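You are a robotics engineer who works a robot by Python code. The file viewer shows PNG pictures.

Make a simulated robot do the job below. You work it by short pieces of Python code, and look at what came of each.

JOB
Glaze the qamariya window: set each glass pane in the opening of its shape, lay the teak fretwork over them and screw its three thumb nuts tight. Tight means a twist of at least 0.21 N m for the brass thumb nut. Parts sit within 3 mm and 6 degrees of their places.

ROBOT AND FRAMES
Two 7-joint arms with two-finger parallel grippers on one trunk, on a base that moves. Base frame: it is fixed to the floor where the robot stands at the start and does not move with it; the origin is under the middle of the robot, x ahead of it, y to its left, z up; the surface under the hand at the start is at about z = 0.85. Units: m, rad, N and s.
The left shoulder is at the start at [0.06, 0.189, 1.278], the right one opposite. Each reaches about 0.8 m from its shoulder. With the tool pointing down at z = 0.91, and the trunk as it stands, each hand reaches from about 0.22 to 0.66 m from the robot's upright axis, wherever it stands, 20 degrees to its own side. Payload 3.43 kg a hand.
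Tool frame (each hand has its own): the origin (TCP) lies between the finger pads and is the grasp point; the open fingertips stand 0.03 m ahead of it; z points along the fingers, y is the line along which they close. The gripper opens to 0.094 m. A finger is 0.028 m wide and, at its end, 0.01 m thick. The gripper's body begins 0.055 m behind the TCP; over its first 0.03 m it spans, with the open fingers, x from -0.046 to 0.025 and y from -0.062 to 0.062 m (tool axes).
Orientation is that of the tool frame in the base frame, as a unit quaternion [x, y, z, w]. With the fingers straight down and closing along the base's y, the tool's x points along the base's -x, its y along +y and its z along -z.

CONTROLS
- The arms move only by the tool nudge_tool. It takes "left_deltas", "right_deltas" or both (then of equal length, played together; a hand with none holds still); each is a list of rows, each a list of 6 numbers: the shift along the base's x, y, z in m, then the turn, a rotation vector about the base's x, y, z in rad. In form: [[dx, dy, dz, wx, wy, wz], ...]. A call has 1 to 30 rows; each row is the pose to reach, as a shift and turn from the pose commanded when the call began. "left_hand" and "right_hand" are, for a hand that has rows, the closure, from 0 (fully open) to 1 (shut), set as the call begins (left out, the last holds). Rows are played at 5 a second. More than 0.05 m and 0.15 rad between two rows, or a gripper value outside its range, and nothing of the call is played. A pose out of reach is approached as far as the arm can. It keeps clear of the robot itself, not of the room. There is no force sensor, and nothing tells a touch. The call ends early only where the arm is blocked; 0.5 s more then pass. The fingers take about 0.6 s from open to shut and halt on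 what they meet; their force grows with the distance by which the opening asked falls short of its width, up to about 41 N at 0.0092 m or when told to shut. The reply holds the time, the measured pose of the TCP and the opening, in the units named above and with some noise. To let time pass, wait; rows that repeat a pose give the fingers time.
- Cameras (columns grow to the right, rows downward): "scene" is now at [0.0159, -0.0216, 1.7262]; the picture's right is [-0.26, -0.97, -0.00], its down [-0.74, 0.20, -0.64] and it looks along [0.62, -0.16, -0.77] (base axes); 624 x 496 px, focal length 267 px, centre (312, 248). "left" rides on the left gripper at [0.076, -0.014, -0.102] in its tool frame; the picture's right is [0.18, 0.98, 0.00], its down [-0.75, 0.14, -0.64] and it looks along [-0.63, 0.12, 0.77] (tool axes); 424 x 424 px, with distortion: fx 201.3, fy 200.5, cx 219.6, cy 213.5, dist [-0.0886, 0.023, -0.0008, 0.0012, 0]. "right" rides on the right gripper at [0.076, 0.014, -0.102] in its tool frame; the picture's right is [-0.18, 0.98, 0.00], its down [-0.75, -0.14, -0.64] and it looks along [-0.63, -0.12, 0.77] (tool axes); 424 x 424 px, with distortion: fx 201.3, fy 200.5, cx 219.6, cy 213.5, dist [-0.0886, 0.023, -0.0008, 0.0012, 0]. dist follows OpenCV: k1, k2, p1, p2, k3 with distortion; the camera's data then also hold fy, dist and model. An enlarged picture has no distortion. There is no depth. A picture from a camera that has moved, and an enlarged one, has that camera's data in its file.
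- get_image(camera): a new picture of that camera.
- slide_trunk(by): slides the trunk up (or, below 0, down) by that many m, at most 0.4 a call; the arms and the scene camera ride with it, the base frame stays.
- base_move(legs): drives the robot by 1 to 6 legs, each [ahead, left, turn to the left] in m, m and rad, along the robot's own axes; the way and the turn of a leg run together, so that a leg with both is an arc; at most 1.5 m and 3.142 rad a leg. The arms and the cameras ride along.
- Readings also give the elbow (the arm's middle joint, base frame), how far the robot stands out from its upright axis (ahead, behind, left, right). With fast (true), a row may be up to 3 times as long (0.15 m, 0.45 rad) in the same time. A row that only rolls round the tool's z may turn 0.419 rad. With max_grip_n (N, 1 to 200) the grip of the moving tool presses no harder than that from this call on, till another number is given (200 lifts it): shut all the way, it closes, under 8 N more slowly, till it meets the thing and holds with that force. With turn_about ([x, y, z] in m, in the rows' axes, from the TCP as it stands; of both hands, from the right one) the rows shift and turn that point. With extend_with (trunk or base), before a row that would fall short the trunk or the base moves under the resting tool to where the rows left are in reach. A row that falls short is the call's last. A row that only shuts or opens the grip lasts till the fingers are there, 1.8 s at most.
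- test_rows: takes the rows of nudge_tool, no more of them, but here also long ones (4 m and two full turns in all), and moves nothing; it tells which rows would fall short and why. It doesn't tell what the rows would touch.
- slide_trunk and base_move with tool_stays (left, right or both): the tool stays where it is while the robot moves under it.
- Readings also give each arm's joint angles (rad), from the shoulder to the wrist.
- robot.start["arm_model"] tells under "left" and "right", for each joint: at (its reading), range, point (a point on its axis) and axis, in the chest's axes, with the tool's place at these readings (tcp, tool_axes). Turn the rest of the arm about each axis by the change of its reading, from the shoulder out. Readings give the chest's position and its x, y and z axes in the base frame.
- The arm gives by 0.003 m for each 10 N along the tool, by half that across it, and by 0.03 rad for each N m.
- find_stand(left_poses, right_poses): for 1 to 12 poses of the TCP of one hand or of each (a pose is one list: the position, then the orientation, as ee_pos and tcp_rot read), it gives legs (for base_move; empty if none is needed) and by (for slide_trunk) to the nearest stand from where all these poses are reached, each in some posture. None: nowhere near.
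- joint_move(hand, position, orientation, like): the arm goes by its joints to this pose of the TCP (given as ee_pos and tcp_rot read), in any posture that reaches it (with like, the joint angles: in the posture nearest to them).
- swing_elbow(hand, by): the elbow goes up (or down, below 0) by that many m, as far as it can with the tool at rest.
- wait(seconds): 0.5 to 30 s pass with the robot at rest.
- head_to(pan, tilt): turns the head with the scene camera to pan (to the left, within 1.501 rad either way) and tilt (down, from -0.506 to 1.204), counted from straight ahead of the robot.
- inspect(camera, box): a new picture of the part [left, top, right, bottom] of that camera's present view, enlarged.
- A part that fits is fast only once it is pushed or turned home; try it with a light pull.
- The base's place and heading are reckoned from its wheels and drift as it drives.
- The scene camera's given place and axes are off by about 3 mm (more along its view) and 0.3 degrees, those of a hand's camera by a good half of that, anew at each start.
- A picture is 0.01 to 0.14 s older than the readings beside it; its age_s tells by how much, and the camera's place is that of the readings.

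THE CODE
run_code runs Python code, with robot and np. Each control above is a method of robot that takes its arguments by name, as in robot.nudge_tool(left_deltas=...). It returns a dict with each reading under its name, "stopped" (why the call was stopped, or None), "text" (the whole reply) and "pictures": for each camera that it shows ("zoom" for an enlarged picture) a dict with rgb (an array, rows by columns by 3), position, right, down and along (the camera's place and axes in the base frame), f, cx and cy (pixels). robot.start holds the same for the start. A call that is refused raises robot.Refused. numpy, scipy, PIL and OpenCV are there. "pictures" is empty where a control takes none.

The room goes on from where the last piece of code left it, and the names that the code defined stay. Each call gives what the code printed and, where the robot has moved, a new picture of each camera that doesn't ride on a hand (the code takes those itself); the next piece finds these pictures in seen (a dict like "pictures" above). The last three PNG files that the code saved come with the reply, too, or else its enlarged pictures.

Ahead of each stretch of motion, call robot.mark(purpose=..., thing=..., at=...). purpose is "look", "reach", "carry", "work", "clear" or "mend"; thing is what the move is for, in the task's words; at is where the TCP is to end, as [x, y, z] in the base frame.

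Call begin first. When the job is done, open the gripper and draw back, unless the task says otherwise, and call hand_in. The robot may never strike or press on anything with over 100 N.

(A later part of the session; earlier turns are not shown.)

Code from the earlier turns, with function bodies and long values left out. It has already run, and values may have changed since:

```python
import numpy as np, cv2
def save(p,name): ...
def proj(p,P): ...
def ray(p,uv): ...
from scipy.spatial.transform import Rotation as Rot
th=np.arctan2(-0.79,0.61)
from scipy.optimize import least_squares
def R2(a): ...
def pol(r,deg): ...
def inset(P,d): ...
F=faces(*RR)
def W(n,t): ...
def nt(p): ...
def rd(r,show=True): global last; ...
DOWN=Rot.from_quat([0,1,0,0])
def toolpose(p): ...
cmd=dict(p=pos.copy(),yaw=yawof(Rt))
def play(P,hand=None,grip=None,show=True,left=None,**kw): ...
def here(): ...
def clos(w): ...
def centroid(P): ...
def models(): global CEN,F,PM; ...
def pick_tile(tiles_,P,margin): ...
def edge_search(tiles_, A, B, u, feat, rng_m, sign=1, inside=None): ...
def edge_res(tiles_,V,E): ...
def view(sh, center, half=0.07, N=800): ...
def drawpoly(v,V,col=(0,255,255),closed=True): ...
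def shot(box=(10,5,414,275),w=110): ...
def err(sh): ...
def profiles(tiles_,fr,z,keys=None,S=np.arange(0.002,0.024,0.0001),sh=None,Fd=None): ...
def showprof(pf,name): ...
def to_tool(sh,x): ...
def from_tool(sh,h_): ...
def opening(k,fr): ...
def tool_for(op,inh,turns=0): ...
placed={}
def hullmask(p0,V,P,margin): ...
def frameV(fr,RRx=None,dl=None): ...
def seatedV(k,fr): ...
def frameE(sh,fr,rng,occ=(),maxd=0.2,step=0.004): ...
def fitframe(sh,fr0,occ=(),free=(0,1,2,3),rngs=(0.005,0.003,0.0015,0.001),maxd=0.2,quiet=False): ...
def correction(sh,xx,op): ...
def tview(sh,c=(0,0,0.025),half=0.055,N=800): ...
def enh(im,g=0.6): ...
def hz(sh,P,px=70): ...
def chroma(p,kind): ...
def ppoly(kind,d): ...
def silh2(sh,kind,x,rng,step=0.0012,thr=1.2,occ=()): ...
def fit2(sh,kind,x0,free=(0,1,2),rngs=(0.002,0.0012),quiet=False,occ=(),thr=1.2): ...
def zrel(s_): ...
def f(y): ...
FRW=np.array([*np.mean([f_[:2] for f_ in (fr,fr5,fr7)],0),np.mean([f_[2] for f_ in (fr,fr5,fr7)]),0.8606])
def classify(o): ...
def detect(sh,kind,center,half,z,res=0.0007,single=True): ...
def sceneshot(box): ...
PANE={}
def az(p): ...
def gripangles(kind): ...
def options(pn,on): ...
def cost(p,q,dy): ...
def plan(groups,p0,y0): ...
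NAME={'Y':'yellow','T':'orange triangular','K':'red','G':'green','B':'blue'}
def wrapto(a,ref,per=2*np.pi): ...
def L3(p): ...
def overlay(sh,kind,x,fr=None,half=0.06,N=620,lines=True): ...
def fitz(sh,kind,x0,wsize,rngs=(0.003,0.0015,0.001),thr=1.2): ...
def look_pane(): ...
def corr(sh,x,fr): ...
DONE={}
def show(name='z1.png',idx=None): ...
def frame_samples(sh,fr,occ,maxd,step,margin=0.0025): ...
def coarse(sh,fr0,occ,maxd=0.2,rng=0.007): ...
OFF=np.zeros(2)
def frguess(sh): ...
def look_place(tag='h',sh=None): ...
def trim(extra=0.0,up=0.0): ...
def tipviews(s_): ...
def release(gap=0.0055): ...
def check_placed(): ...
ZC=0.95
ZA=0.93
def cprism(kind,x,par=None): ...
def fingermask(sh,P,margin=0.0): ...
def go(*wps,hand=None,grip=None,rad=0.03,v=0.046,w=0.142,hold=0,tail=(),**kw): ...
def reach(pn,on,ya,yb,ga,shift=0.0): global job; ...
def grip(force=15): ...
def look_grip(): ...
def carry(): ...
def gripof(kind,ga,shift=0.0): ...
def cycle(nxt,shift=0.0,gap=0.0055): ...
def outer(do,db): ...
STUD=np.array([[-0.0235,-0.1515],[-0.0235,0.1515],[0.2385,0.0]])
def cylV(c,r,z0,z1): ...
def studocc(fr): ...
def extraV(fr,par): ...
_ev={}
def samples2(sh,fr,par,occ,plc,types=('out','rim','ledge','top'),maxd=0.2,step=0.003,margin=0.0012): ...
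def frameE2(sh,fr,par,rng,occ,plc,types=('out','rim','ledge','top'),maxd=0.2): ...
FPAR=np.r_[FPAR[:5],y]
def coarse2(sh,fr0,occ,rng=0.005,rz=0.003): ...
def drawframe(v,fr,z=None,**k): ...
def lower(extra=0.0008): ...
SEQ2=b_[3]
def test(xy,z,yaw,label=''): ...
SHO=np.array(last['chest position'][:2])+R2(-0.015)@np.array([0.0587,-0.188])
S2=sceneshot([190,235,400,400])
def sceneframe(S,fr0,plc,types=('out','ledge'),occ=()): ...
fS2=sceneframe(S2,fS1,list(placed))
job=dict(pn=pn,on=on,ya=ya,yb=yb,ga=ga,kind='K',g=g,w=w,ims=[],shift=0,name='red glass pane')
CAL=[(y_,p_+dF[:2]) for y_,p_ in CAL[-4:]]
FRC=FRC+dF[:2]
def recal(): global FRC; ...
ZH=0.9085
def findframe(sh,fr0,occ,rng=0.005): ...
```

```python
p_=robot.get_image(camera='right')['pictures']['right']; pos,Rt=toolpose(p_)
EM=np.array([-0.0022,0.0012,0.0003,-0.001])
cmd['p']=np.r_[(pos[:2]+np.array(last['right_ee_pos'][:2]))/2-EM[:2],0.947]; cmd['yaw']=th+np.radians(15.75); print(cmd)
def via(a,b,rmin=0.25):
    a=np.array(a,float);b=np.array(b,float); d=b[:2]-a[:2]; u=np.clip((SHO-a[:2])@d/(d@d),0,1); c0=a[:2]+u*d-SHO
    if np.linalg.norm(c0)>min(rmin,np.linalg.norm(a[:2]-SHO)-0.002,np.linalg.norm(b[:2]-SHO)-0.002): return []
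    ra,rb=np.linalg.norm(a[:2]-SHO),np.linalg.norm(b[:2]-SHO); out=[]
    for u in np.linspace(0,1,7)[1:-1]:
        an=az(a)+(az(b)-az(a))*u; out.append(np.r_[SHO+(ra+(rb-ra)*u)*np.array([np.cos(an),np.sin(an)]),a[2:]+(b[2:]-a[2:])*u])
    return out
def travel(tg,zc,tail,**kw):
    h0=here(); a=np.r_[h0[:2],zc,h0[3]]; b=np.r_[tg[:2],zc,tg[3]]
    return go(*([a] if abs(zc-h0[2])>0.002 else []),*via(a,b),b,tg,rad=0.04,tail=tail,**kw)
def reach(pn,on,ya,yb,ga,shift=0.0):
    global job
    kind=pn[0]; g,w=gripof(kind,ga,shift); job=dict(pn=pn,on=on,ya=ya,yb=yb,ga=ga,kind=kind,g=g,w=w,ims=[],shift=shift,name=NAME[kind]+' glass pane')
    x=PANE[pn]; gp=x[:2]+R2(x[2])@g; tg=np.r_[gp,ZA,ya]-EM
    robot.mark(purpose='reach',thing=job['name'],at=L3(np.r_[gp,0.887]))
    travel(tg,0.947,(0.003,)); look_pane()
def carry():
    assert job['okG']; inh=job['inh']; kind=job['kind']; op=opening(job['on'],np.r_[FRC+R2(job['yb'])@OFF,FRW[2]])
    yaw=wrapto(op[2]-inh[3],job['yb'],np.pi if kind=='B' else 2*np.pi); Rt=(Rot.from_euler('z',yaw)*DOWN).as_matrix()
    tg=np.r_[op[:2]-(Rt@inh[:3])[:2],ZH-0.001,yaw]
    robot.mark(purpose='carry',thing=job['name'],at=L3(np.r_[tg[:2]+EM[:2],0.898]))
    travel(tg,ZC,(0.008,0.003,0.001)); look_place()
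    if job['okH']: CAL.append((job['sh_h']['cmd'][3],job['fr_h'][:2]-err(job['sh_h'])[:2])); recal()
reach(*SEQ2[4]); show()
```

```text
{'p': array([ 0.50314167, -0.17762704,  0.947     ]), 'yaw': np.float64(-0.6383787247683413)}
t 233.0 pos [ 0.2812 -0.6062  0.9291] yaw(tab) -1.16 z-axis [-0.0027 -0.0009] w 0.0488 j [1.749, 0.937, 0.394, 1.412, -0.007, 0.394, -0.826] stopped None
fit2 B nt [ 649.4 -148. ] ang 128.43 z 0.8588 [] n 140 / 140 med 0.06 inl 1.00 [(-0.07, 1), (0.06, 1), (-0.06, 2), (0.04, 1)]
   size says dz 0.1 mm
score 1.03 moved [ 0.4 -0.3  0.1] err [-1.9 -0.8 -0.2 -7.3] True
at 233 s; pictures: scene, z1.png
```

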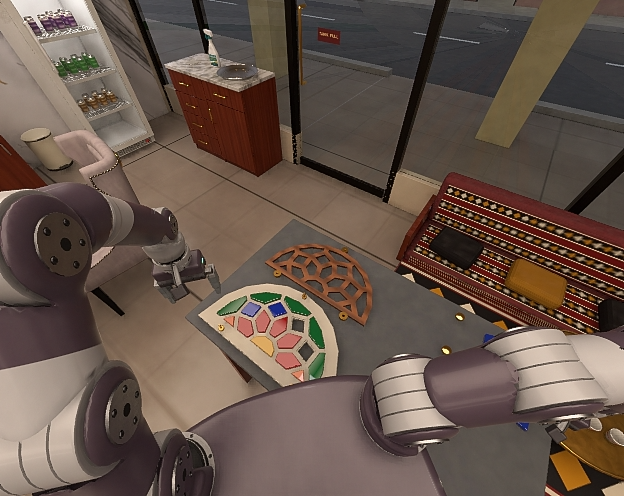

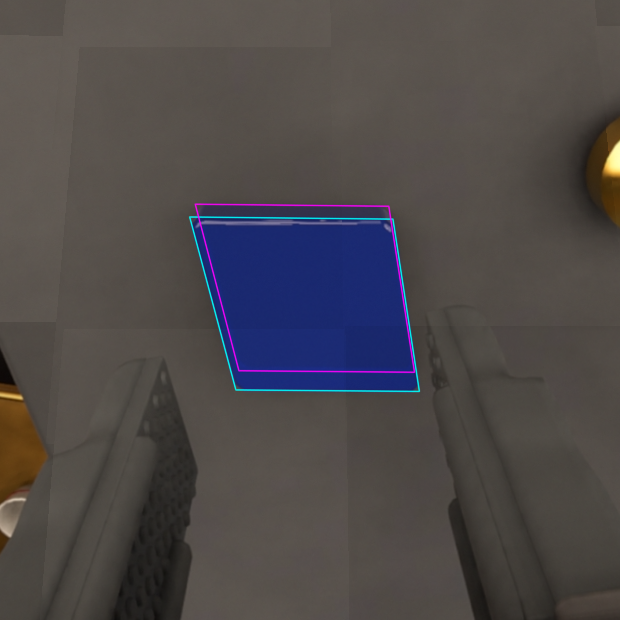

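```python
cmd['p'][1]-=0.0012
try: grip(); print(np.round(err(job['sh_g'])*1000,1)); carry(); print(np.round(err(job['sh_h'])*1000,1))
finally: show()
```

```text
t 236.6 pos [ 0.281  -0.6044  0.8873] yaw(tab) -0.65 z-axis [-0.0027  0.0036] w 0.045 j [1.745, 1.058, 0.405, 1.33, -0.007, 0.351, -0.831] stopped None
fit2 B nt [ 648.8 -146.2] ang 128.59 z 0.8577 [] n 111 / 111 med 0.07 inl 1.00 [(-0.1, 1), (0.09, 1), (-0.07, 2), (0.01, 1)]
   size says dz 1.2 mm
in hand [ 1.08  0.   27.94] ang err 0.11 w 0.045 0.046 True
[-0.2  1.1 -1.6 -6.4]
t 242.4 pos [ 0.6098 -0.0836  0.9069] yaw(tab) -3.11 z-axis [-0.0027 -0.0008] w 0.045 j [-0.41, 0.733, 0.668, 1.885, -0.007, -0.145, 1.368] stopped None
fit2 B nt [436.7 429.9] ang 126.16 z 0.8788 [] n 111 / 111 med 0.12 inl 1.00 [(-0.15, 1), (0.09, 1), (-0.12, 2), (0.02, 1)]
frame nt [346.4 548.4] ang 0.70 z 0.8610 [ 0.0072 -0.0021] {'ledge': (24, 0.13), 'out': (6, 0.14), 'rim': (154, 0.04), 'top': (114, 0.03)} / 298 inl 0.93
slip [-0.18 -0.01  0.   -0.07] corr [-1.35  0.44  0.    0.47] dz -8.8 True
cal [347.9 549. ]
[ -1.1   1.3  -0.8 -10.5]
at 242 s; pictures: scene, z1.png
```

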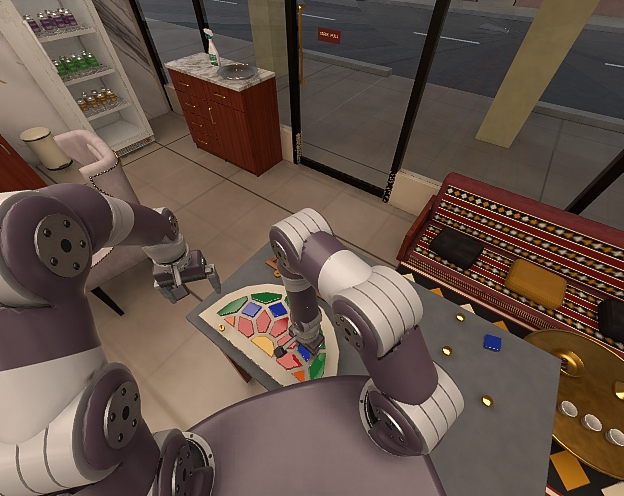

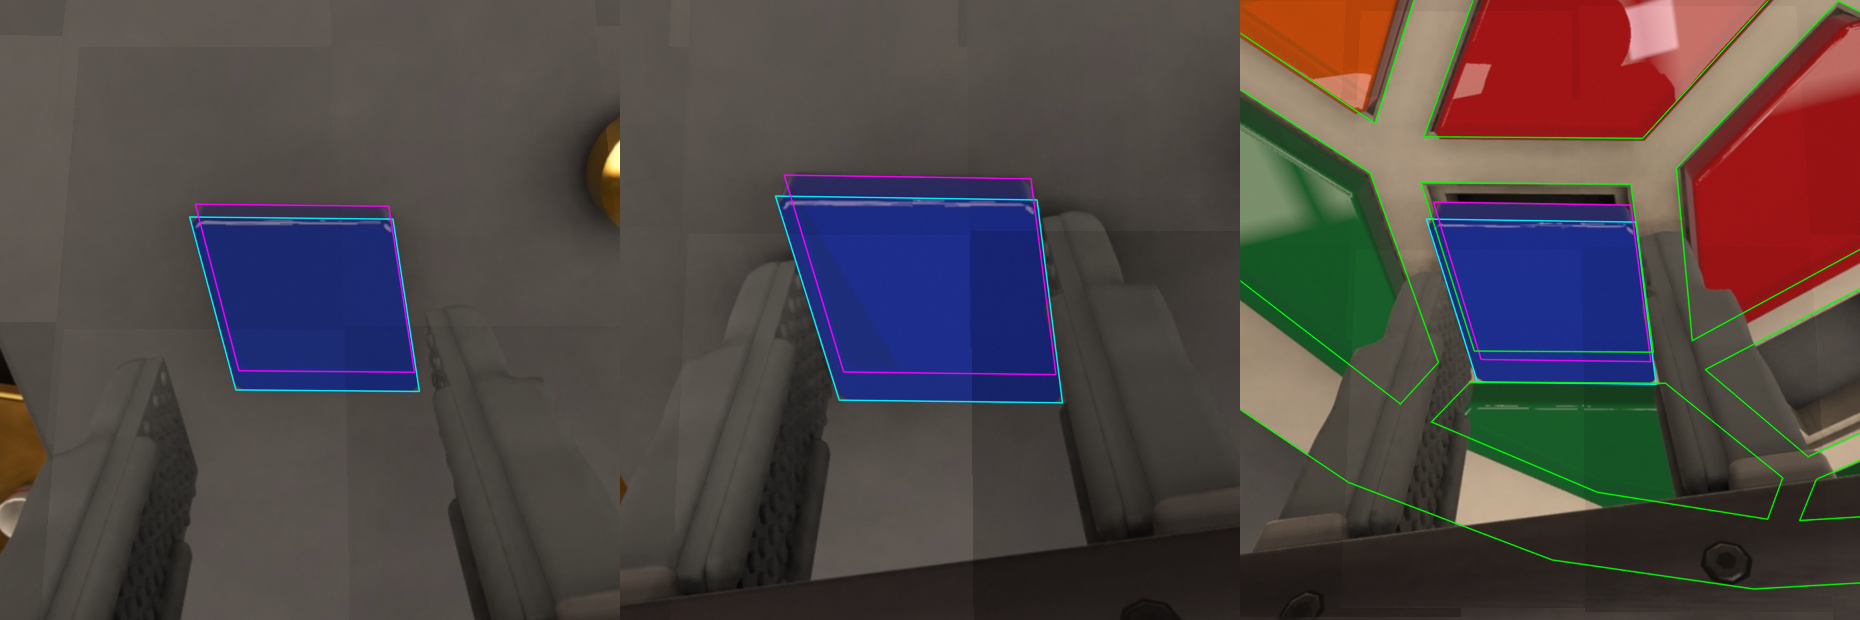

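```python
cmd['yaw']-=0.006
cycle(SEQ2[5],gap=0.0043)
```

```text
fit2 B nt [434.9 428.7] ang 126.47 z 0.8700 [] n 111 / 111 med 0.08 inl 0.95 [(-0.1, 1), (0.02, 1), (-0.04, 2), (0.02, 1)]
frame nt [345.7 547.3] ang 0.58 z 0.8599 [ 0.0089 -0.0036] {'ledge': (10, 0.06), 'out': (1, 0.31), 'rim': (137, 0.03), 'top': (109, 0.02)} / 257 inl 0.92
slip [-0.07 -0.03  0.   -0.12] corr [-0.94 -0.13  0.   -0.01] dz -1.1 True
seat ok True
frame nt [345.6 547.5] ang 0.59 z 0.8597 [ 0.0135 -0.0002] {'ledge': (10, 0.09), 'out': (2, 0.17), 'rim': (137, 0.03), 'top': (105, 0.02)} / 254 inl 0.93
fit2 B nt [435.5 428.3] ang 126.69 z 0.8687 [] n 140 / 140 med 0.25 inl 1.00 [(-0.35, 1), (-0.23, 1), (-0.23, 2), (-0.26, 1)]
PLACED B1 off [1.21 0.14 0.1 ] top over frame 10.6 w 0.0492 tool over frame 37.6
t 249.1 pos [ 0.4741 -0.6715  0.9284] yaw(tab) 6.79 z-axis [0. 0.] w 0.0492 j [1.332, 1.148, 0.258, 1.091, 0.0, 0.642, -0.553] stopped None
fit2 B nt [820.2 -38.1] ang 57.84 z 0.8580 [] n 140 / 140 med 0.06 inl 1.00 [(0.08, 1), (-0.01, 1), (0.09, 1), (0.01, 2)]
   size says dz -0.4 mm
score 1.02 moved [-1.1 -1.2  0.2] err [-2.5 -1.1 -1.4 -5.8] True
t 252.8 pos [ 0.4725 -0.6696  0.8869] yaw(tab) 7.30 z-axis [-0.0026 -0.0011] w 0.0452 j [1.332, 1.267, 0.257, 1.009, -0.003, 0.609, -0.559] stopped None
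fit2 B nt [821.2 -36.1] ang 58.33 z 0.8589 [] n 117 / 117 med 0.06 inl 1.00 [(-0.01, 1), (-0.09, 1), (-0.04, 1), (-0.08, 2)]
   size says dz 1.3 mm
in hand [-1.09e+00 -1.00e-02  2.79e+01] ang err 0.46 w 0.0452 0.046 True
t 258.0 pos [ 0.6986 -0.0774  0.9067] yaw(tab) -68.44 z-axis [0.0008 0.0027] w 0.0452 j [-0.33, 0.681, 0.836, 1.417, -0.002, 0.206, 2.424] stopped None
fit2 B nt [487.6 504.2] ang -17.39 z 0.8784 [] n 117 / 117 med 0.08 inl 1.00 [(-0.0, 1), (-0.14, 1), (-0.02, 1), (-0.1, 2)]
frame nt [346.1 547.4] ang 0.60 z 0.8611 [-0.0024 -0.0045] {'rim': (132, 0.05), 'top': (109, 0.02)} / 254 inl 0.95
slip [-0.08 -0.03  0.    0.01] corr [-0.85 -1.2   0.   -0.  ] dz -8.3 True
cal [348.3 549.1]
at 258 s; pictures: scene, z0.png, z1.png
```

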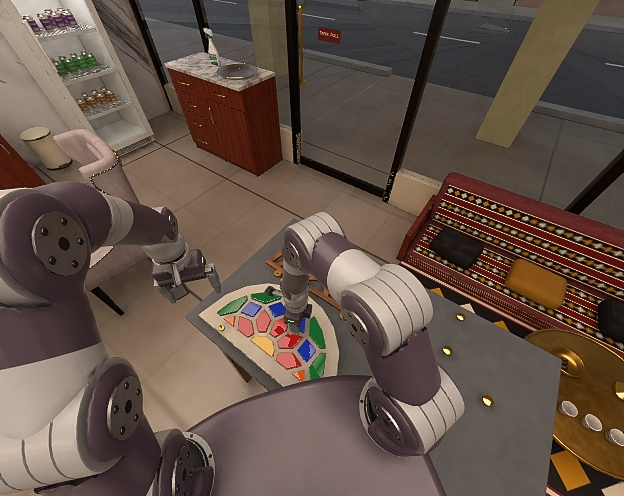

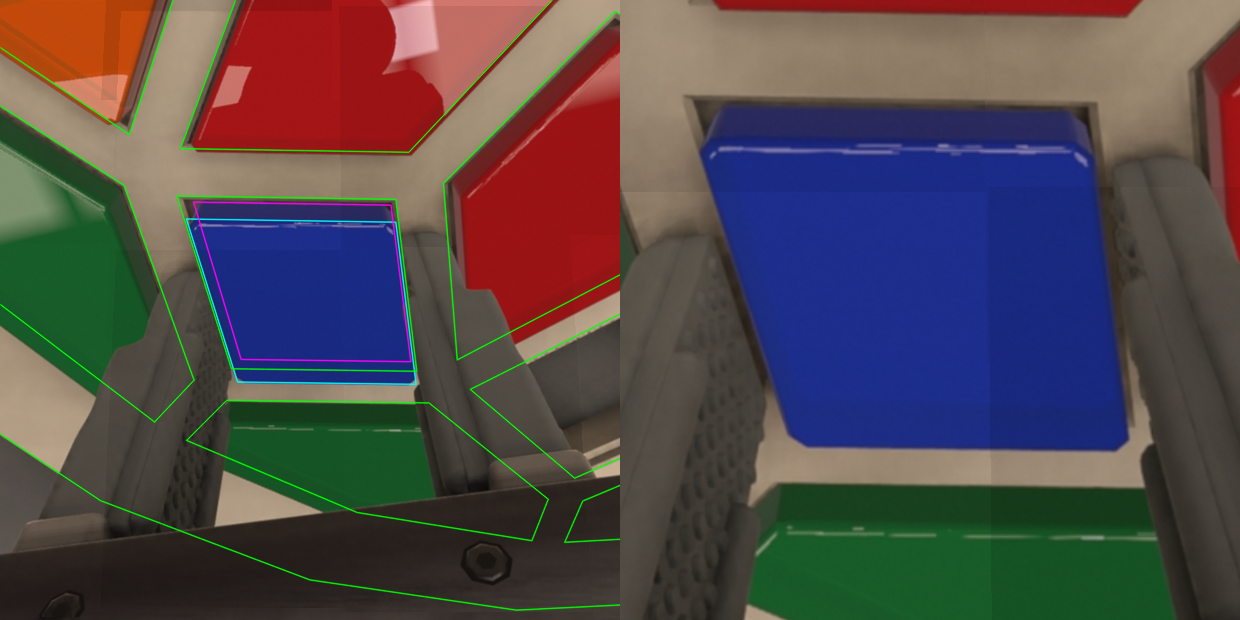

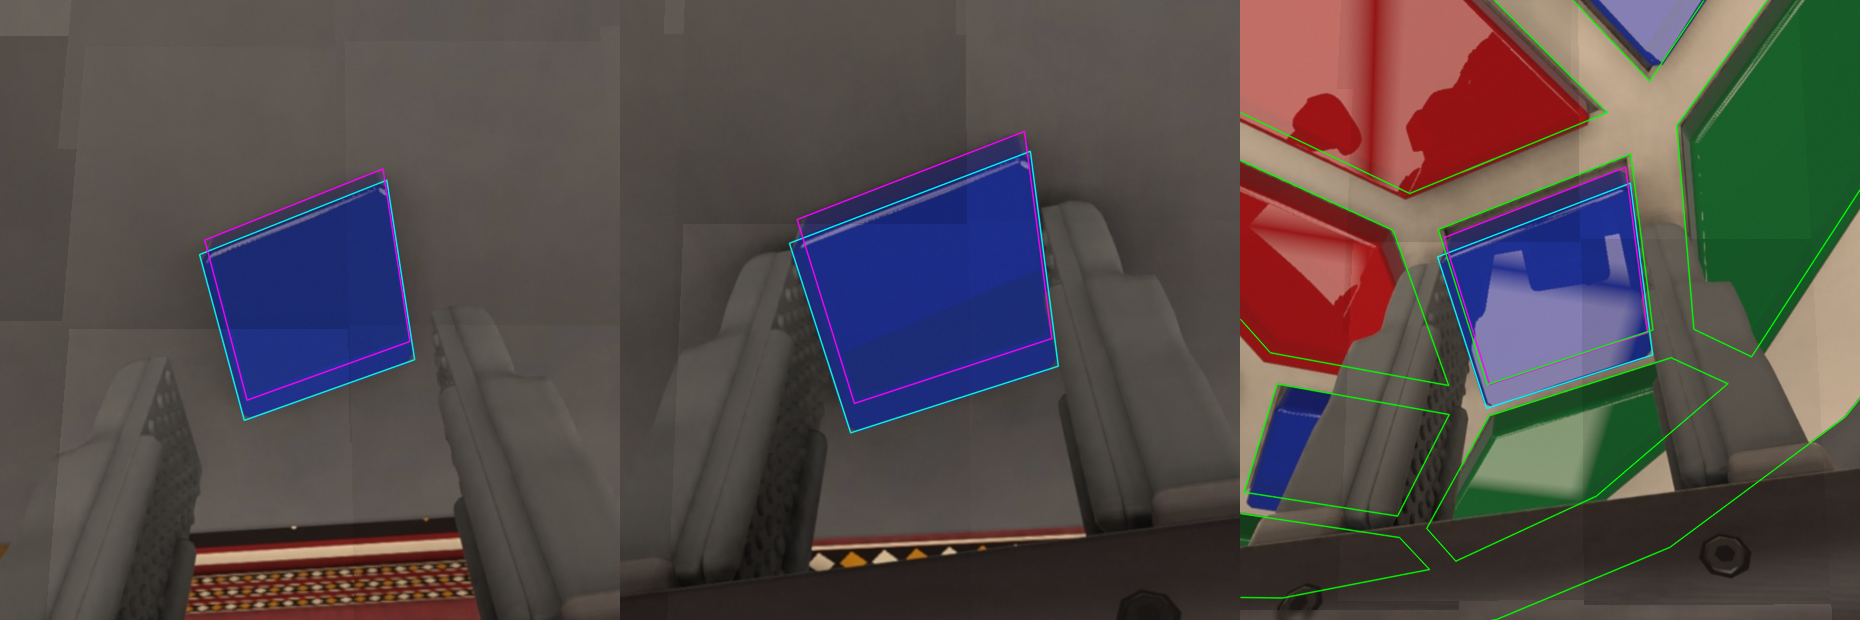

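```python
cycle(None,gap=0.0043)
print({k:np.round(v*[1000,1000,57.3],1).tolist() for k,v in placed.items()})
def seatcheck(sh,fr,keys):
    for k in keys:
        op=np.r_[opening(k,fr),fr[3]+0.009]
        try:
            occ=[seatedV(j,fr) for j in placed if j!=k and np.linalg.norm(seatedV(j,fr).mean(0)-sh['tiles'][0]['position'])<np.linalg.norm(op[[0,1,3]]-sh['tiles'][0]['position'])]
            x1,E,r_=fit2(sh,k[0],op,thr=3,rngs=(0.0015,0.001),quiet=True,occ=occ); x2,E,r_=fit2(sh,k[0],x1,free=(0,1,2,3),thr=3,rngs=(0.0008,0.0008),quiet=True,occ=occ)
            n=len(PM[k[0]]); print(k,'off',np.round(R2(-fr[2])@(x1[:2]-op[:2])*1000,1),'%.1f'%np.degrees(x1[2]-op[2]),'top %.1f'%((x2[3]-fr[3])*1000),'n',len(r_),'edges',len(set(E['ia']%n)),'/',n,'med %.2f'%np.median(abs(r_)))
        except Exception as e: print(k,'-')
seatcheck(job['sh_r'],job['fr_r'],['B2','K3','B3','K2','G2','G3'])
j=DONE['B1']; f_,_,_=fitframe(j['sh_r'],j['fr_r'],rngs=()) if False else (j['fr_r'],0,0); seatcheck(j['sh_r'],f_,['B1','K1','K2','G1','T1'])
```

```text
fit2 B nt [489.4 502.8] ang -17.36 z 0.8722 [] n 117 / 117 med 0.10 inl 1.00 [(-0.0, 1), (-0.15, 1), (-0.03, 1), (-0.12, 2)]
frame nt [346.7 547. ] ang 0.62 z 0.8619 [-0.0023 -0.0039] {'rim': (127, 0.05), 'top': (103, 0.03)} / 243 inl 0.95
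slip [-0.06 -0.04  0.    0.  ] corr [-0.65  0.45  0.   -0.01] dz -1.3 True
seat ok True
frame nt [344.7 547.7] ang 0.66 z 0.8611 [-0.001  -0.0052] {'rim': (123, 0.05), 'top': (99, 0.02)} / 235 inl 0.96
fit2 B nt [487.4 503.3] ang -17.32 z 0.8701 [] n 140 / 140 med 0.12 inl 1.00 [(-0.09, 1), (-0.21, 1), (-0.09, 1), (-0.16, 2)]
PLACED B2 off [ 0.7  -0.01  0.02] top over frame 9.8 w 0.0492 tool over frame 38.3
{'Y': [0.6, 0.3, 0.1], 'T2': [-0.5, 0.5, 0.0], 'T1': [0.1, 0.4, 0.2], 'K5': [0.9, -0.4, 0.1], 'K4': [0.0, -0.6, 0.2], 'K3': [0.4, -0.4, -0.0], 'G5': [0.5, -0.5, -0.0], 'G3': [0.0, -0.7, 0.1], 'G4': [0.4, 0.2, -0.2], 'B3': [0.7, 0.4, -0.1], 'B4': [0.7, 0.3, -0.2], 'K2': [-0.1, 0.4, -0.1], 'K1': [0.6, -0.6, -0.0], 'G2': [0.0, 0.1, -0.3], 'G1': [0.9, -0.5, 0.1], 'B1': [1.2, 0.1, 0.1], 'B2': [0.7, -0.0, 0.0]}
B2 off [ 0.7 -0. ] 0.0 top 9.8 n 140 edges 4 / 4 med 0.05
K3 off [ 0.5 -0.7] 0.3 top 9.5 n 151 edges 5 / 5 med 0.04
B3 off [ 0.3 -0.9] -0.0 top 10.1 n 79 edges 3 / 4 med 0.01
K2 off [-0.3  0.1] 0.3 top 7.0 n 84 edges 4 / 5 med 0.04
G2 off [-0.6 -1.1] -0.1 top -1584.9 n 75 edges 3 / 6 med 0.11
G3 off [ 0.2 -0.6] 0.0 top 10.1 n 120 edges 5 / 6 med 0.03
B1 off [1.2 0.1] 0.1 top 10.6 n 140 edges 4 / 4 med 0.03
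K1 off [0.2 0.3] 0.2 top 10.4 n 151 edges 5 / 5 med 0.03
K2 off [0.2 1.1] 0.1 top 10.7 n 98 edges 5 / 5 med 0.02
G1 off [ 0.7 -1.2] 0.3 top 10.6 n 128 edges 5 / 6 med 0.04
T1 off [0.  0.1] 0.3 top 10.3 n 89 edges 3 / 3 med 0.01
at 260 s; pictures: scene, z0.png
```

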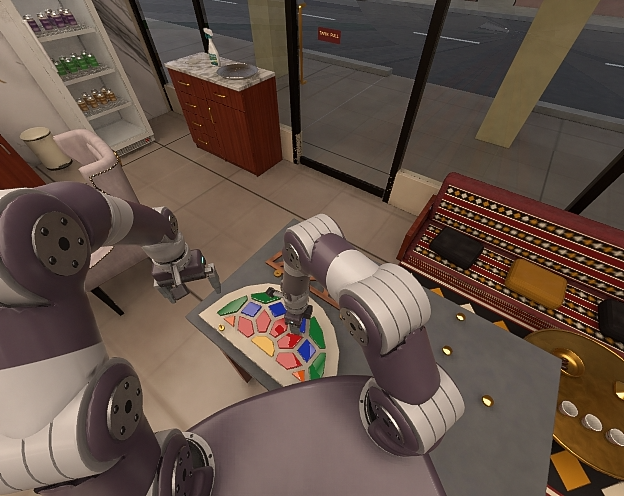

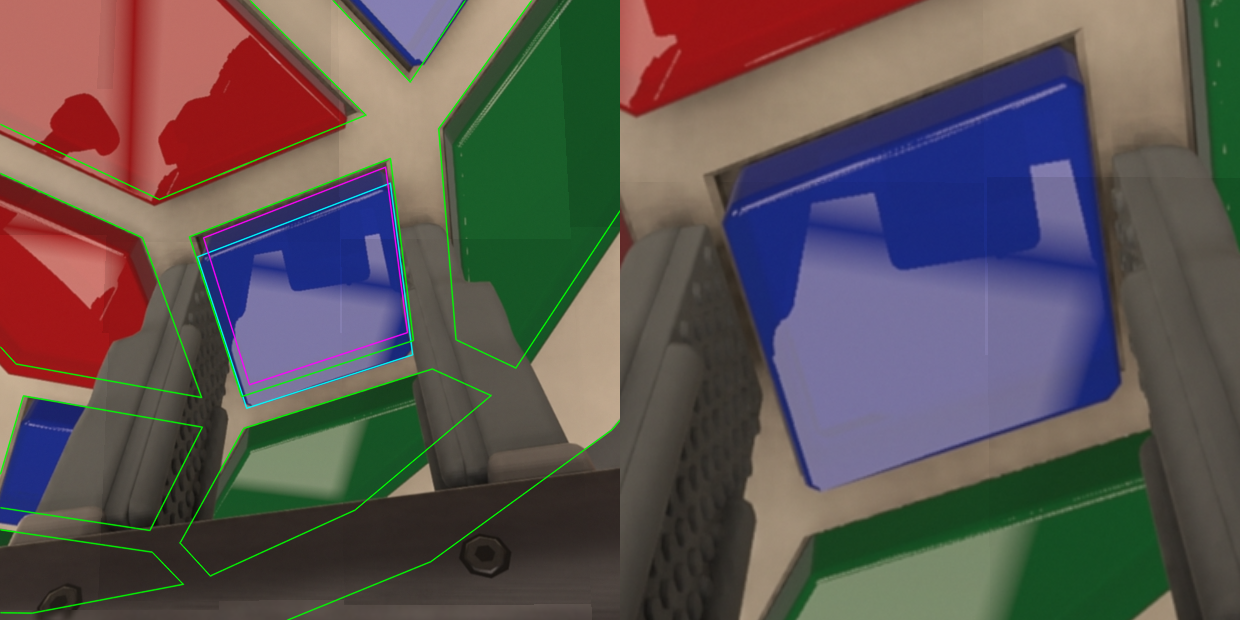

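```python
def red(p):
    if 'red' not in p: p['red']=np.log(cv2.GaussianBlur(p['rgb'].astype(np.float32),(0,0),0.5)@np.array([1.0,0,0],np.float32)+5)
    return p['red']
FL=[('O',11)]+[(k,len(P)) for k,P in F.items()]
def pose3(x):
    Rm=Rot.from_euler('z',x[2]).as_matrix()
    if len(x)>4: Rm=Rot.from_rotvec([x[4],x[5],0]).as_matrix()@Rm
    return Rm,np.array([x[0],x[1],x[3]])
def fretV(x,par):
    key=('f',)+tuple(par)
    if key not in _ev:
        V=np.vstack([outer(par[1],par[2])[::-1]]+[inset(P,par[0]) for P in F.values()]); _ev[key]=np.c_[V,np.zeros(len(V))]
    Rm,o=pose3(x); return _ev[key]@Rm.T+o
def lugV(x,r=0.016,z0=-0.012,z1=0.008):
    Rm,o=pose3(x); return [cylV(c,r,z0,z1)@Rm.T+o for c in STUD]
def fretE(sh,x,par,rng,maxd=2,feat=None,step=0.004,thr=0.03,occ=()):
    V=fretV(x,par); rows=[]; i0=0; cam=sh['tiles'][0]['position']
    for k,n in FL:
        for a in range(n):
            A,B=V[i0+a],V[i0+(a+1)%n]; L_=np.linalg.norm(B-A); e=(B-A)/L_; nn=np.array([-e[1],e[0],0])
            for s_ in np.arange(0.004,L_-0.0039,step):
                Q=A+e*s_
                if np.linalg.norm((cam-Q)[:2])<maxd: rows.append((i0+a,i0+(a+1)%n,s_/L_,Q,nn))
        i0+=n
    ia,ib,u,P,N=[np.array([r_[i] for r_ in rows]) for i in range(5)]
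    m=fingermask(sh,P,0.002) if 'pos' in sh else np.zeros(len(P),bool)
    for O in lugV(x)+list(occ): m|=hullmask(sh['tiles'][0],O,P,0.002)
    m|=pick_tile(sh['tiles'],P,8)<0
    ia,ib,u,P,N=[a[~m] for a in (ia,ib,u,P,N)]
    o=edge_search(sh['tiles'],V[ia],V[ib],u,feat or red,rng,sign=-1,inside=P+N*0.005); o=[e for e in o if e[4]>thr]
    k=np.array([e[0] for e in o],int)
    return dict(ia=ia[k],ib=ib[k],u=u[k],ti=np.array([e[1] for e in o]),q=np.array([e[2] for e in o]),n=np.array([e[3] for e in o]),sc=np.array([e[5] for e in o]),tot=len(u))
def fitfret(sh,x0,free=(0,1,2),rngs=(0.005,0.003,0.0015,0.001),fitpar=False,**kw):
    global WP
    x=np.array(x0,float); free=list(free); par=WP.copy()
    for rg in rngs:
        E=fretE(sh,x,par,rg,**kw)
        def f(y):
            z=x.copy(); z[free]=y[:len(free)]; return edge_res(sh['tiles'],fretV(z,y[len(free):] if fitpar else par),E)
        s=least_squares(f,np.r_[x[free],par] if fitpar else x[free],loss='cauchy',f_scale=max(0.2,rg*200),x_scale=1e-3); x[free]=s.x[:len(free)]
        if fitpar: par=s.x[len(free):]
    print('fret nt',np.round(nt(x)*1000,1),'ang %.2f'%np.degrees(x[2]-th),'z %.4f'%x[3],np.round(x[4:],4),'n',len(s.fun),'/',E['tot'],'med %.2f inl %.2f'%(np.median(abs(s.fun)),np.mean(abs(s.fun)<0.4)),np.round(par*1000,2) if fitpar else '')
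    if fitpar: WP=par
    return x,E,s.fun
WP=np.array([0.0095,0.0095,0.0095])
xf,E,r_=fitfret(S2,np.r_[W(0.626,0.551),th+0.005,0.858],fitpar=True)
xf,E,r_=fitfret(S2,np.r_[xf,0,0],free=range(6),rngs=(0.0015,0.001),fitpar=True)
E=frameE2(S2,fS2,FPAR,0.001,[],[k for k in placed if k not in('K1','K2','G1','G2','B1','B2')],maxd=2); s=least_squares(lambda y:edge_res(S2['tiles'],extraV(y,FPAR),E),np.r_[fS2,0,0],loss='cauchy',f_scale=0.3,x_scale=1e-3); print('frame',nt(s.x),s.x[3:],np.degrees(s.x[2]-th)); fS2b=s.x
ims=[]
for s_,f_,i in ((DONE['K1']['sh_h'],DONE['K1']['fr_h'],0),(DONE['G5']['sh_h'],DONE['G5']['fr_h'],1),(DONE['G3']['sh_h'],DONE['G3']['fr_h'],2)):
    c_=R2(f_[2])@STUD[i]+f_[:2]; v=view(s_,np.r_[c_,f_[3]+0.015],0.022,600)
    for r0,z0 in ((0.01,0.001),(0.01,0.009),(0.003,0.009),(0.003,0.031)): drawpoly(v,cylV(c_,r0,f_[3]+z0,0)[:16])
    ims.append(v['rgb'])
Rm,o=pose3(xf); im2=[]
for i in range(3):
    c_=Rm@np.r_[STUD[i],0]+o; v=view(S2,c_,0.025,600)
    for r0,z0 in ((0.014,0.004),(0.004,0.004),(0.014,-0.009)): drawpoly(v,cylV(c_,r0,c_[2]+z0,0)[:16])
    im2.append(v['rgb'])
save(dict(rgb=np.vstack([np.hstack(ims),np.hstack(im2)])),'z1.png')
```

```text
fret nt [623.7 550.9] ang 0.28 z 0.8580 [] n 943 / 943 med 0.23 inl 0.80 [9.91 8.67 8.53]
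fret nt [626.2 552. ] ang 0.38 z 0.8542 [ 0.0036 -0.0015] n 945 / 945 med 0.03 inl 1.00 [9.77 9.28 9.24]
frame [0.342737   0.55009763] [ 8.60196255e-01  3.51640595e-03 -1.79489952e-05] 0.3680658743205231
at 260 s; pictures: z1.png
```

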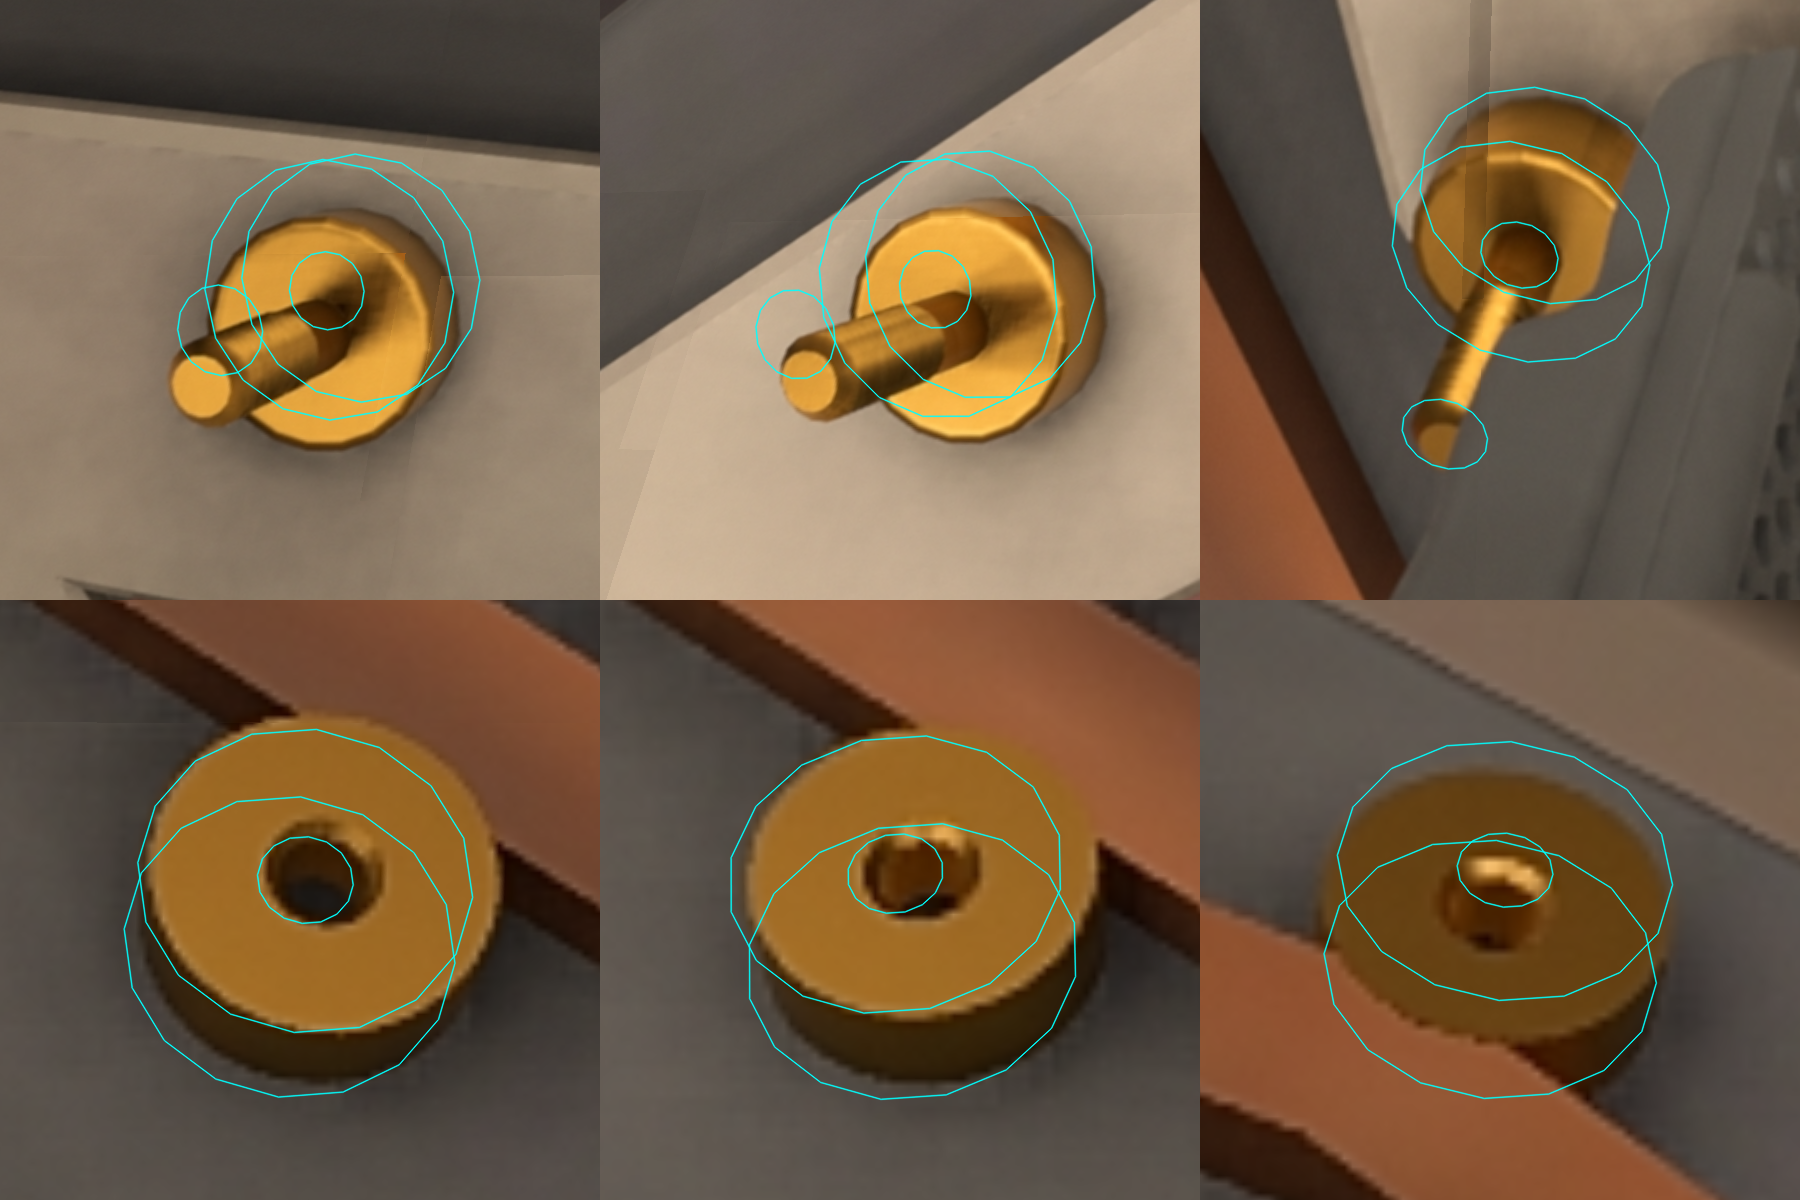

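```python
def loc(x,P): Rm,o=pose3(x); return (np.asarray(P)-o)@Rm
def onplane(v,uv,x,h_):
    Rm,o=pose3(x); d=ray(v,np.array(uv,float))@Rm; c0=loc(x,v['position']); return c0+d*(h_-c0[2])/d[2],c0,d
for (s_,f_,i),pc,pt in zip(((DONE['K1']['sh_h'],DONE['K1']['fr_h'],0),(DONE['G5']['sh_h'],DONE['G5']['fr_h'],1),(DONE['G3']['sh_h'],DONE['G3']['fr_h'],2)),((322,333),(358,323),(317,240)),((200,387),(208,382),(242,445))):
    c_=R2(f_[2])@STUD[i]+f_[:2]; v=view(s_,np.r_[c_,f_[3]+0.015],0.022,600); P,c0,_=onplane(v,pc,f_,0.009); _,_,d=onplane(v,pt,f_,0)
    t_=(P[:2]-c0[:2])@d[:2]/(d[:2]@d[:2]); print('stud',i,np.round(P*1000,1),'tip',np.round((c0+d*t_)*1000,1))
Rm,o=pose3(xf)
for i,pc in enumerate(((323,273),(322,270),(293,305))):
    c_=Rm@np.r_[STUD[i],0]+o; v=view(S2,c_,0.025,600); print('lug',i,[np.round(onplane(v,pc,xf,h_)[0]*1000,1).tolist() for h_ in (0.001,0.002,0.003)])
def area(P): x,y=P.T; return 0.5*(x*np.roll(y,-1)-np.roll(x,-1)*y).sum()
O=outer(WP[1],WP[2]); A=area(O)-sum(area(inset(P,WP[0])) for P in F.values()); M=area(O)*centroid(O)-sum(area(inset(P,WP[0]))*centroid(inset(P,WP[0])) for P in F.values())
print('wood area',A,'com',M/A,'mass',A*0.008*650)
```

```text
stud 0 [ -20.2 -151.5    9. ] tip [ -20.1 -151.5   33.7]
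stud 1 [-20.3 151.8   9. ] tip [-20.1 151.8  33. ]
stud 2 [238.2  -1.3   9. ] tip [237.6  -0.9  33.5]
lug 0 [[-20.7, -151.9, 1.0], [-21.2, -152.0, 2.0], [-21.7, -152.2, 3.0]]
lug 1 [[-20.6, 151.4, 1.0], [-21.0, 150.9, 2.0], [-21.5, 150.4, 3.0]]
lug 2 [[236.9, -0.2, 1.0], [236.2, -0.5, 2.0], [235.4, -0.8, 3.0]]
wood area 0.049077704228460944 com [ 8.82838105e-02 -9.48095351e-18] mass 0.2552040619879969
at 260 s; pictures: none, as the robot has not moved
```

```python
STUD=np.array([[-0.0202,-0.1517],[-0.0202,0.1517],[0.2377,0.0]]); WP=np.array([0.00977,0.00928,0.00924])
XF=np.r_[W(0.6297,0.5495),th+np.radians(0.68),0.855]; GL=pol(0.082,-18); GA=np.radians(-18)
gp=XF[:2]+R2(XF[2])@GL; tg=np.r_[gp,0.925,XF[2]+GA]-EM
robot.mark(purpose='reach',thing='teak fretwork',at=L3(np.r_[gp,0.882]))
travel(tg,0.947,(0.004,0.001))
fa=shot(); print(np.round(err(fa)*1000,1))
xa,E,r_=fitfret(fa,XF,maxd=0.2); xa,E,r_=fitfret(fa,np.r_[xa,0,0],free=range(6),rngs=(0.0015,0.0008),maxd=0.2,fitpar=True)
def drawfret(v,x,col=(0,255,255)):
    V=fretV(x,WP); i0=0
    for k,n in FL:
        Q=V[i0:i0+n]; i0+=n
        for a in range(n):
            seg=np.linspace(Q[a],Q[(a+1)%n],12); seg=seg[proj(v,seg)[1]>0.05]
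            if len(seg)>1: drawpoly(v,seg,col,False)
v=view(fa,np.r_[gp,0.855],0.14,1100); drawfret(v,xa); save(v,'z1.png')
```

```text
t 262.6 pos [ 0.8502 -0.2412  0.9232] yaw(tab) -17.31 z-axis [-0.0016  0.0011] w 0.0492 j [0.098, 1.042, 0.49, 0.96, 0.002, 0.649, 1.1] stopped None
[-1.4 -0.6 -2.1 -3.4]
fret nt [626.7 549.6] ang 0.54 z 0.8550 [] n 395 / 395 med 0.09 inl 0.99 
fret nt [626.6 549.4] ang 0.59 z 0.8556 [ 0.0043 -0.0006] n 401 / 440 med 0.02 inl 0.99 [  9.73 -31.82   9.18]
at 263 s; pictures: scene, z1.png
```

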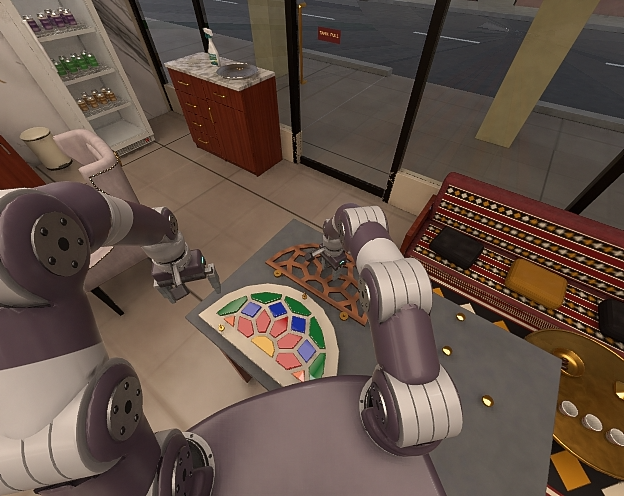

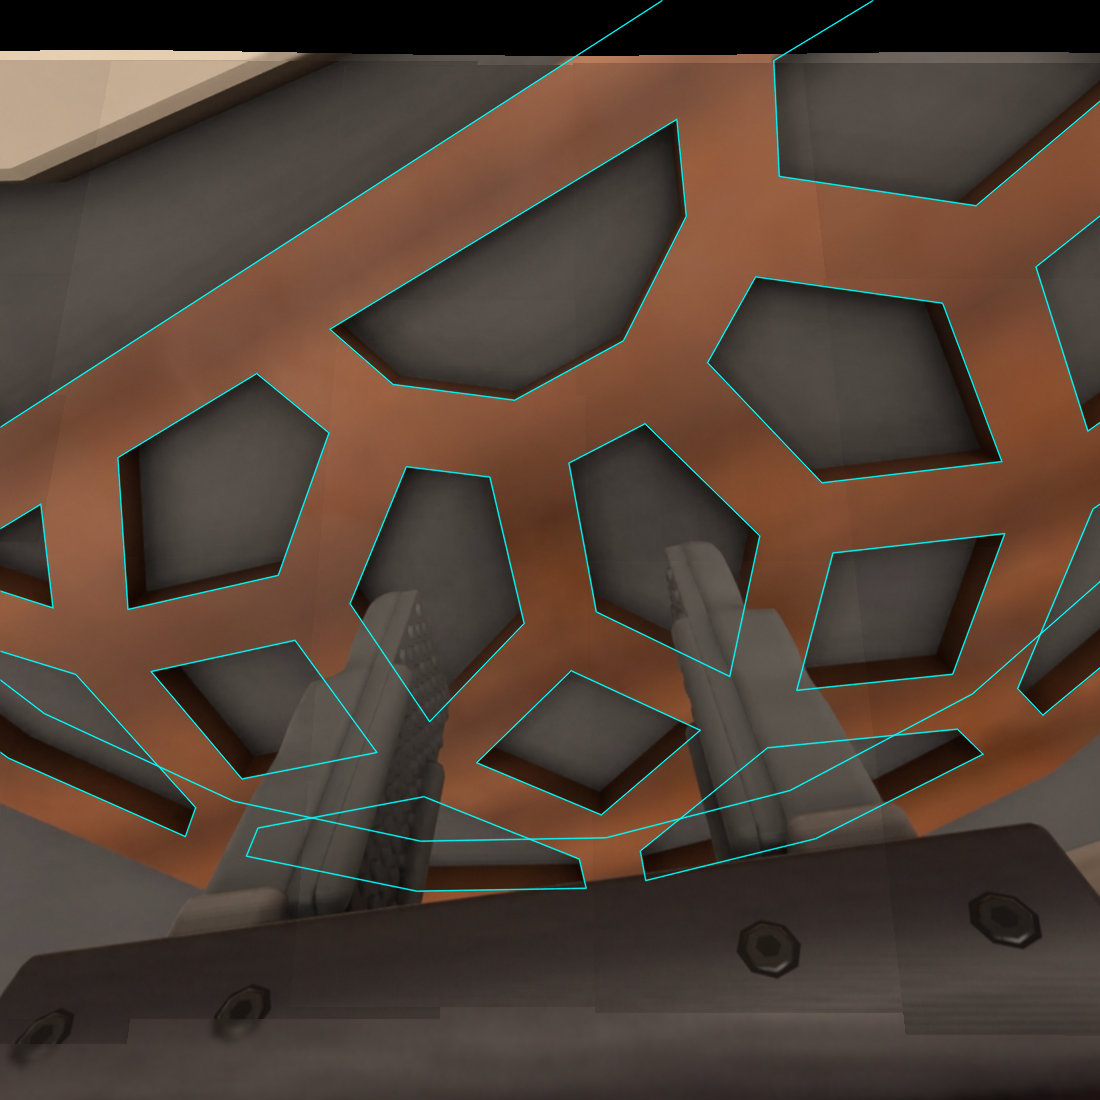

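```python
WP=np.array([0.00973,0.0092,0.0092]); xa,E,r_=fitfret(fa,xa,free=range(6),rngs=(0.001,),maxd=0.2)
Rm,o=pose3(xa); G3_=Rm@np.r_[GL,0]+o; h0=here(); d3=G3_+[0,0,0.0277]-fa['pos']; print(d3*1000)
tg=h0+np.r_[d3,wrapto(xa[2]+GA-fa['yaw'],0)]; print(tg)
go(np.r_[tg[:2],tg[2]+0.02,tg[3]],tg,hand=clos(0.033),v=0.013,rad=0.012,tail=(0.001,))
play(here()[None],hand=1.0,grip=200)
fg=shot()
def rel(sh,x): Rm,o=pose3(x); return sh['Rt'].T@Rm,(o-sh['pos'])@sh['Rt']
def unrel(sh,Rr,pr):
    Rm=sh['Rt']@Rr; o=sh['pos']+sh['Rt']@pr; yaw=np.arctan2(Rm[1,0]-Rm[0,1],Rm[0,0]+Rm[1,1]); rv=Rot.from_matrix(Rm@Rot.from_euler('z',-yaw).as_matrix()).as_rotvec(); return np.r_[o[:2],yaw,o[2],rv[:2]]
xg,E,r_=fitfret(fg,xa,free=range(6),rngs=(0.003,0.0015,0.0008),maxd=0.2); print('tool in fret',np.round(loc(xg,fg['pos'])*1000,2),np.round(fg['Rt'][:,2]@pose3(xg)[0],4),fg['width'])
```

```text
fret nt [626.6 549.4] ang 0.59 z 0.8556 [ 0.0042 -0.0007] n 395 / 395 med 0.02 inl 1.00 
[ -2.80124637   4.11106132 -39.63982502]
[ 0.84770047 -0.23654638  0.88506017 -1.2136358 ]
t 264.3 pos [ 0.8478 -0.2364  0.8837] yaw(tab) -17.22 z-axis [-0.0033  0.0023] w 0.0342 j [0.086, 1.155, 0.48, 0.894, 0.0, 0.616, 1.112] stopped None
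t 264.8 pos [ 0.8476 -0.2364  0.8836] yaw(tab) -17.31 z-axis [-0.0077  0.0029] w 0.0185 j [0.086, 1.157, 0.478, 0.892, 0.0, 0.62, 1.114] stopped None
fret nt [627.2 549.6] ang 0.62 z 0.8571 [ 0.0024 -0.0006] n 278 / 278 med 0.03 inl 1.00 
tool in fret [ 76.49 -24.6   27.49] [-0.0014 -0.0077 -1.    ] 0.0185
at 265 s; pictures: scene, 1807_zoom.png, 1808_zoom.png, 1809_zoom.png
```

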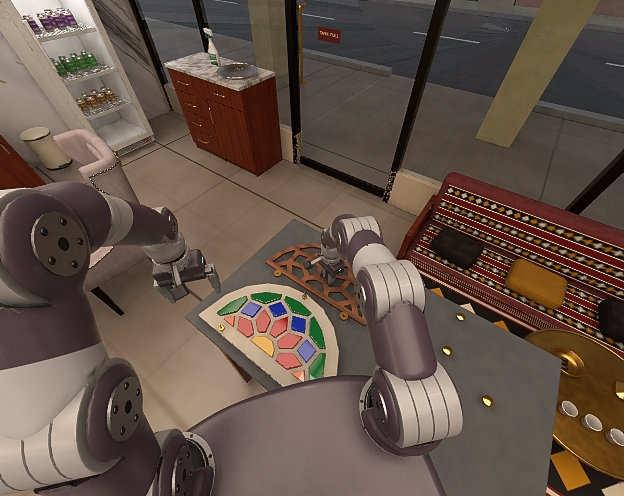

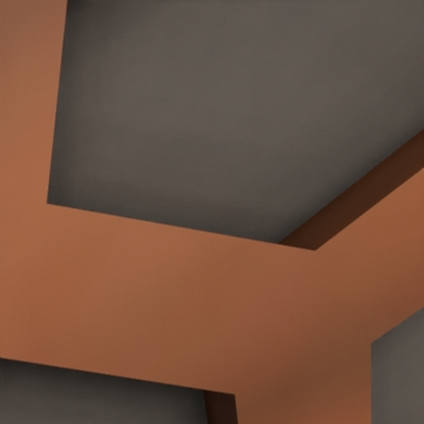

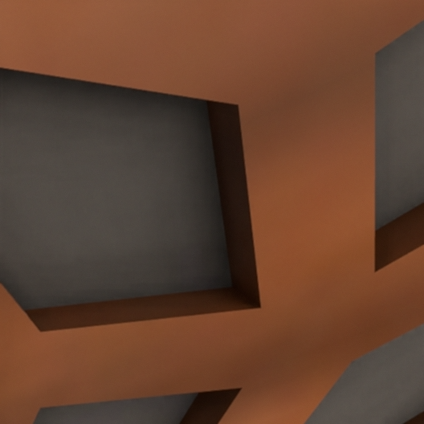

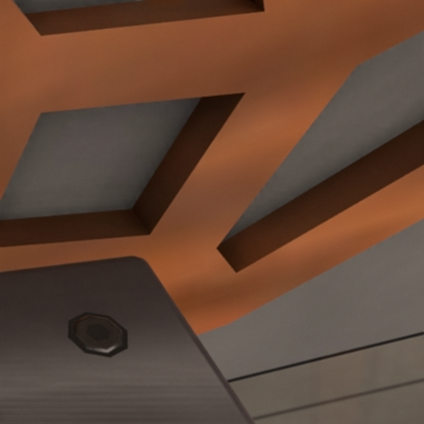

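```python
RG,PG=rel(fg,xg)
gpF=FRC+R2(FRW[2])@np.array([0.0765,-0.0246])
robot.mark(purpose='carry',thing='teak fretwork',at=L3(np.r_[gpF+EM[:2],0.905]))
h0=here(); go(h0+[0,0,0.062,0],v=0.013,hold=1)
fl=shot(); x0=unrel(fl,RG,PG)
xl,E,r_=fitfret(fl,x0,free=range(6),rngs=(0.005,0.003,0.0015,0.0008),maxd=0.2); print('tool in fret',np.round(loc(xl,fl['pos'])*1000,2),np.round(fl['Rt'][:,2]@pose3(xl)[0],4),fl['width'],fl['Rt'][:,2])
Rm,o=pose3(xl); print('lugs z',(np.c_[STUD,np.zeros(3)]@Rm.T+o)[:,2])
v=view(fl,fl['pos']-[0,0,0.027],0.13,1000); drawfret(v,xl); save(v,'z1.png')
```

```text
t 266.6 pos [ 0.8488 -0.2362  0.9454] yaw(tab) -17.31 z-axis [-0.0039 -0.0021] w 0.0185 j [0.087, 0.965, 0.501, 1.014, -0.005, 0.663, 1.114] stopped None
fret nt [627.6 549.3] ang 0.67 z 0.9196 [ 0.0009 -0.0017] n 278 / 278 med 0.05 inl 1.00 
tool in fret [ 76.49 -24.62  27.49] [-0.0013 -0.0074 -1.    ] 0.0185 [-0.00489447 -0.00265465 -0.9999845 ]
lugs z [0.91926848 0.919854   0.91965904]
at 267 s; pictures: scene, z1.png
```

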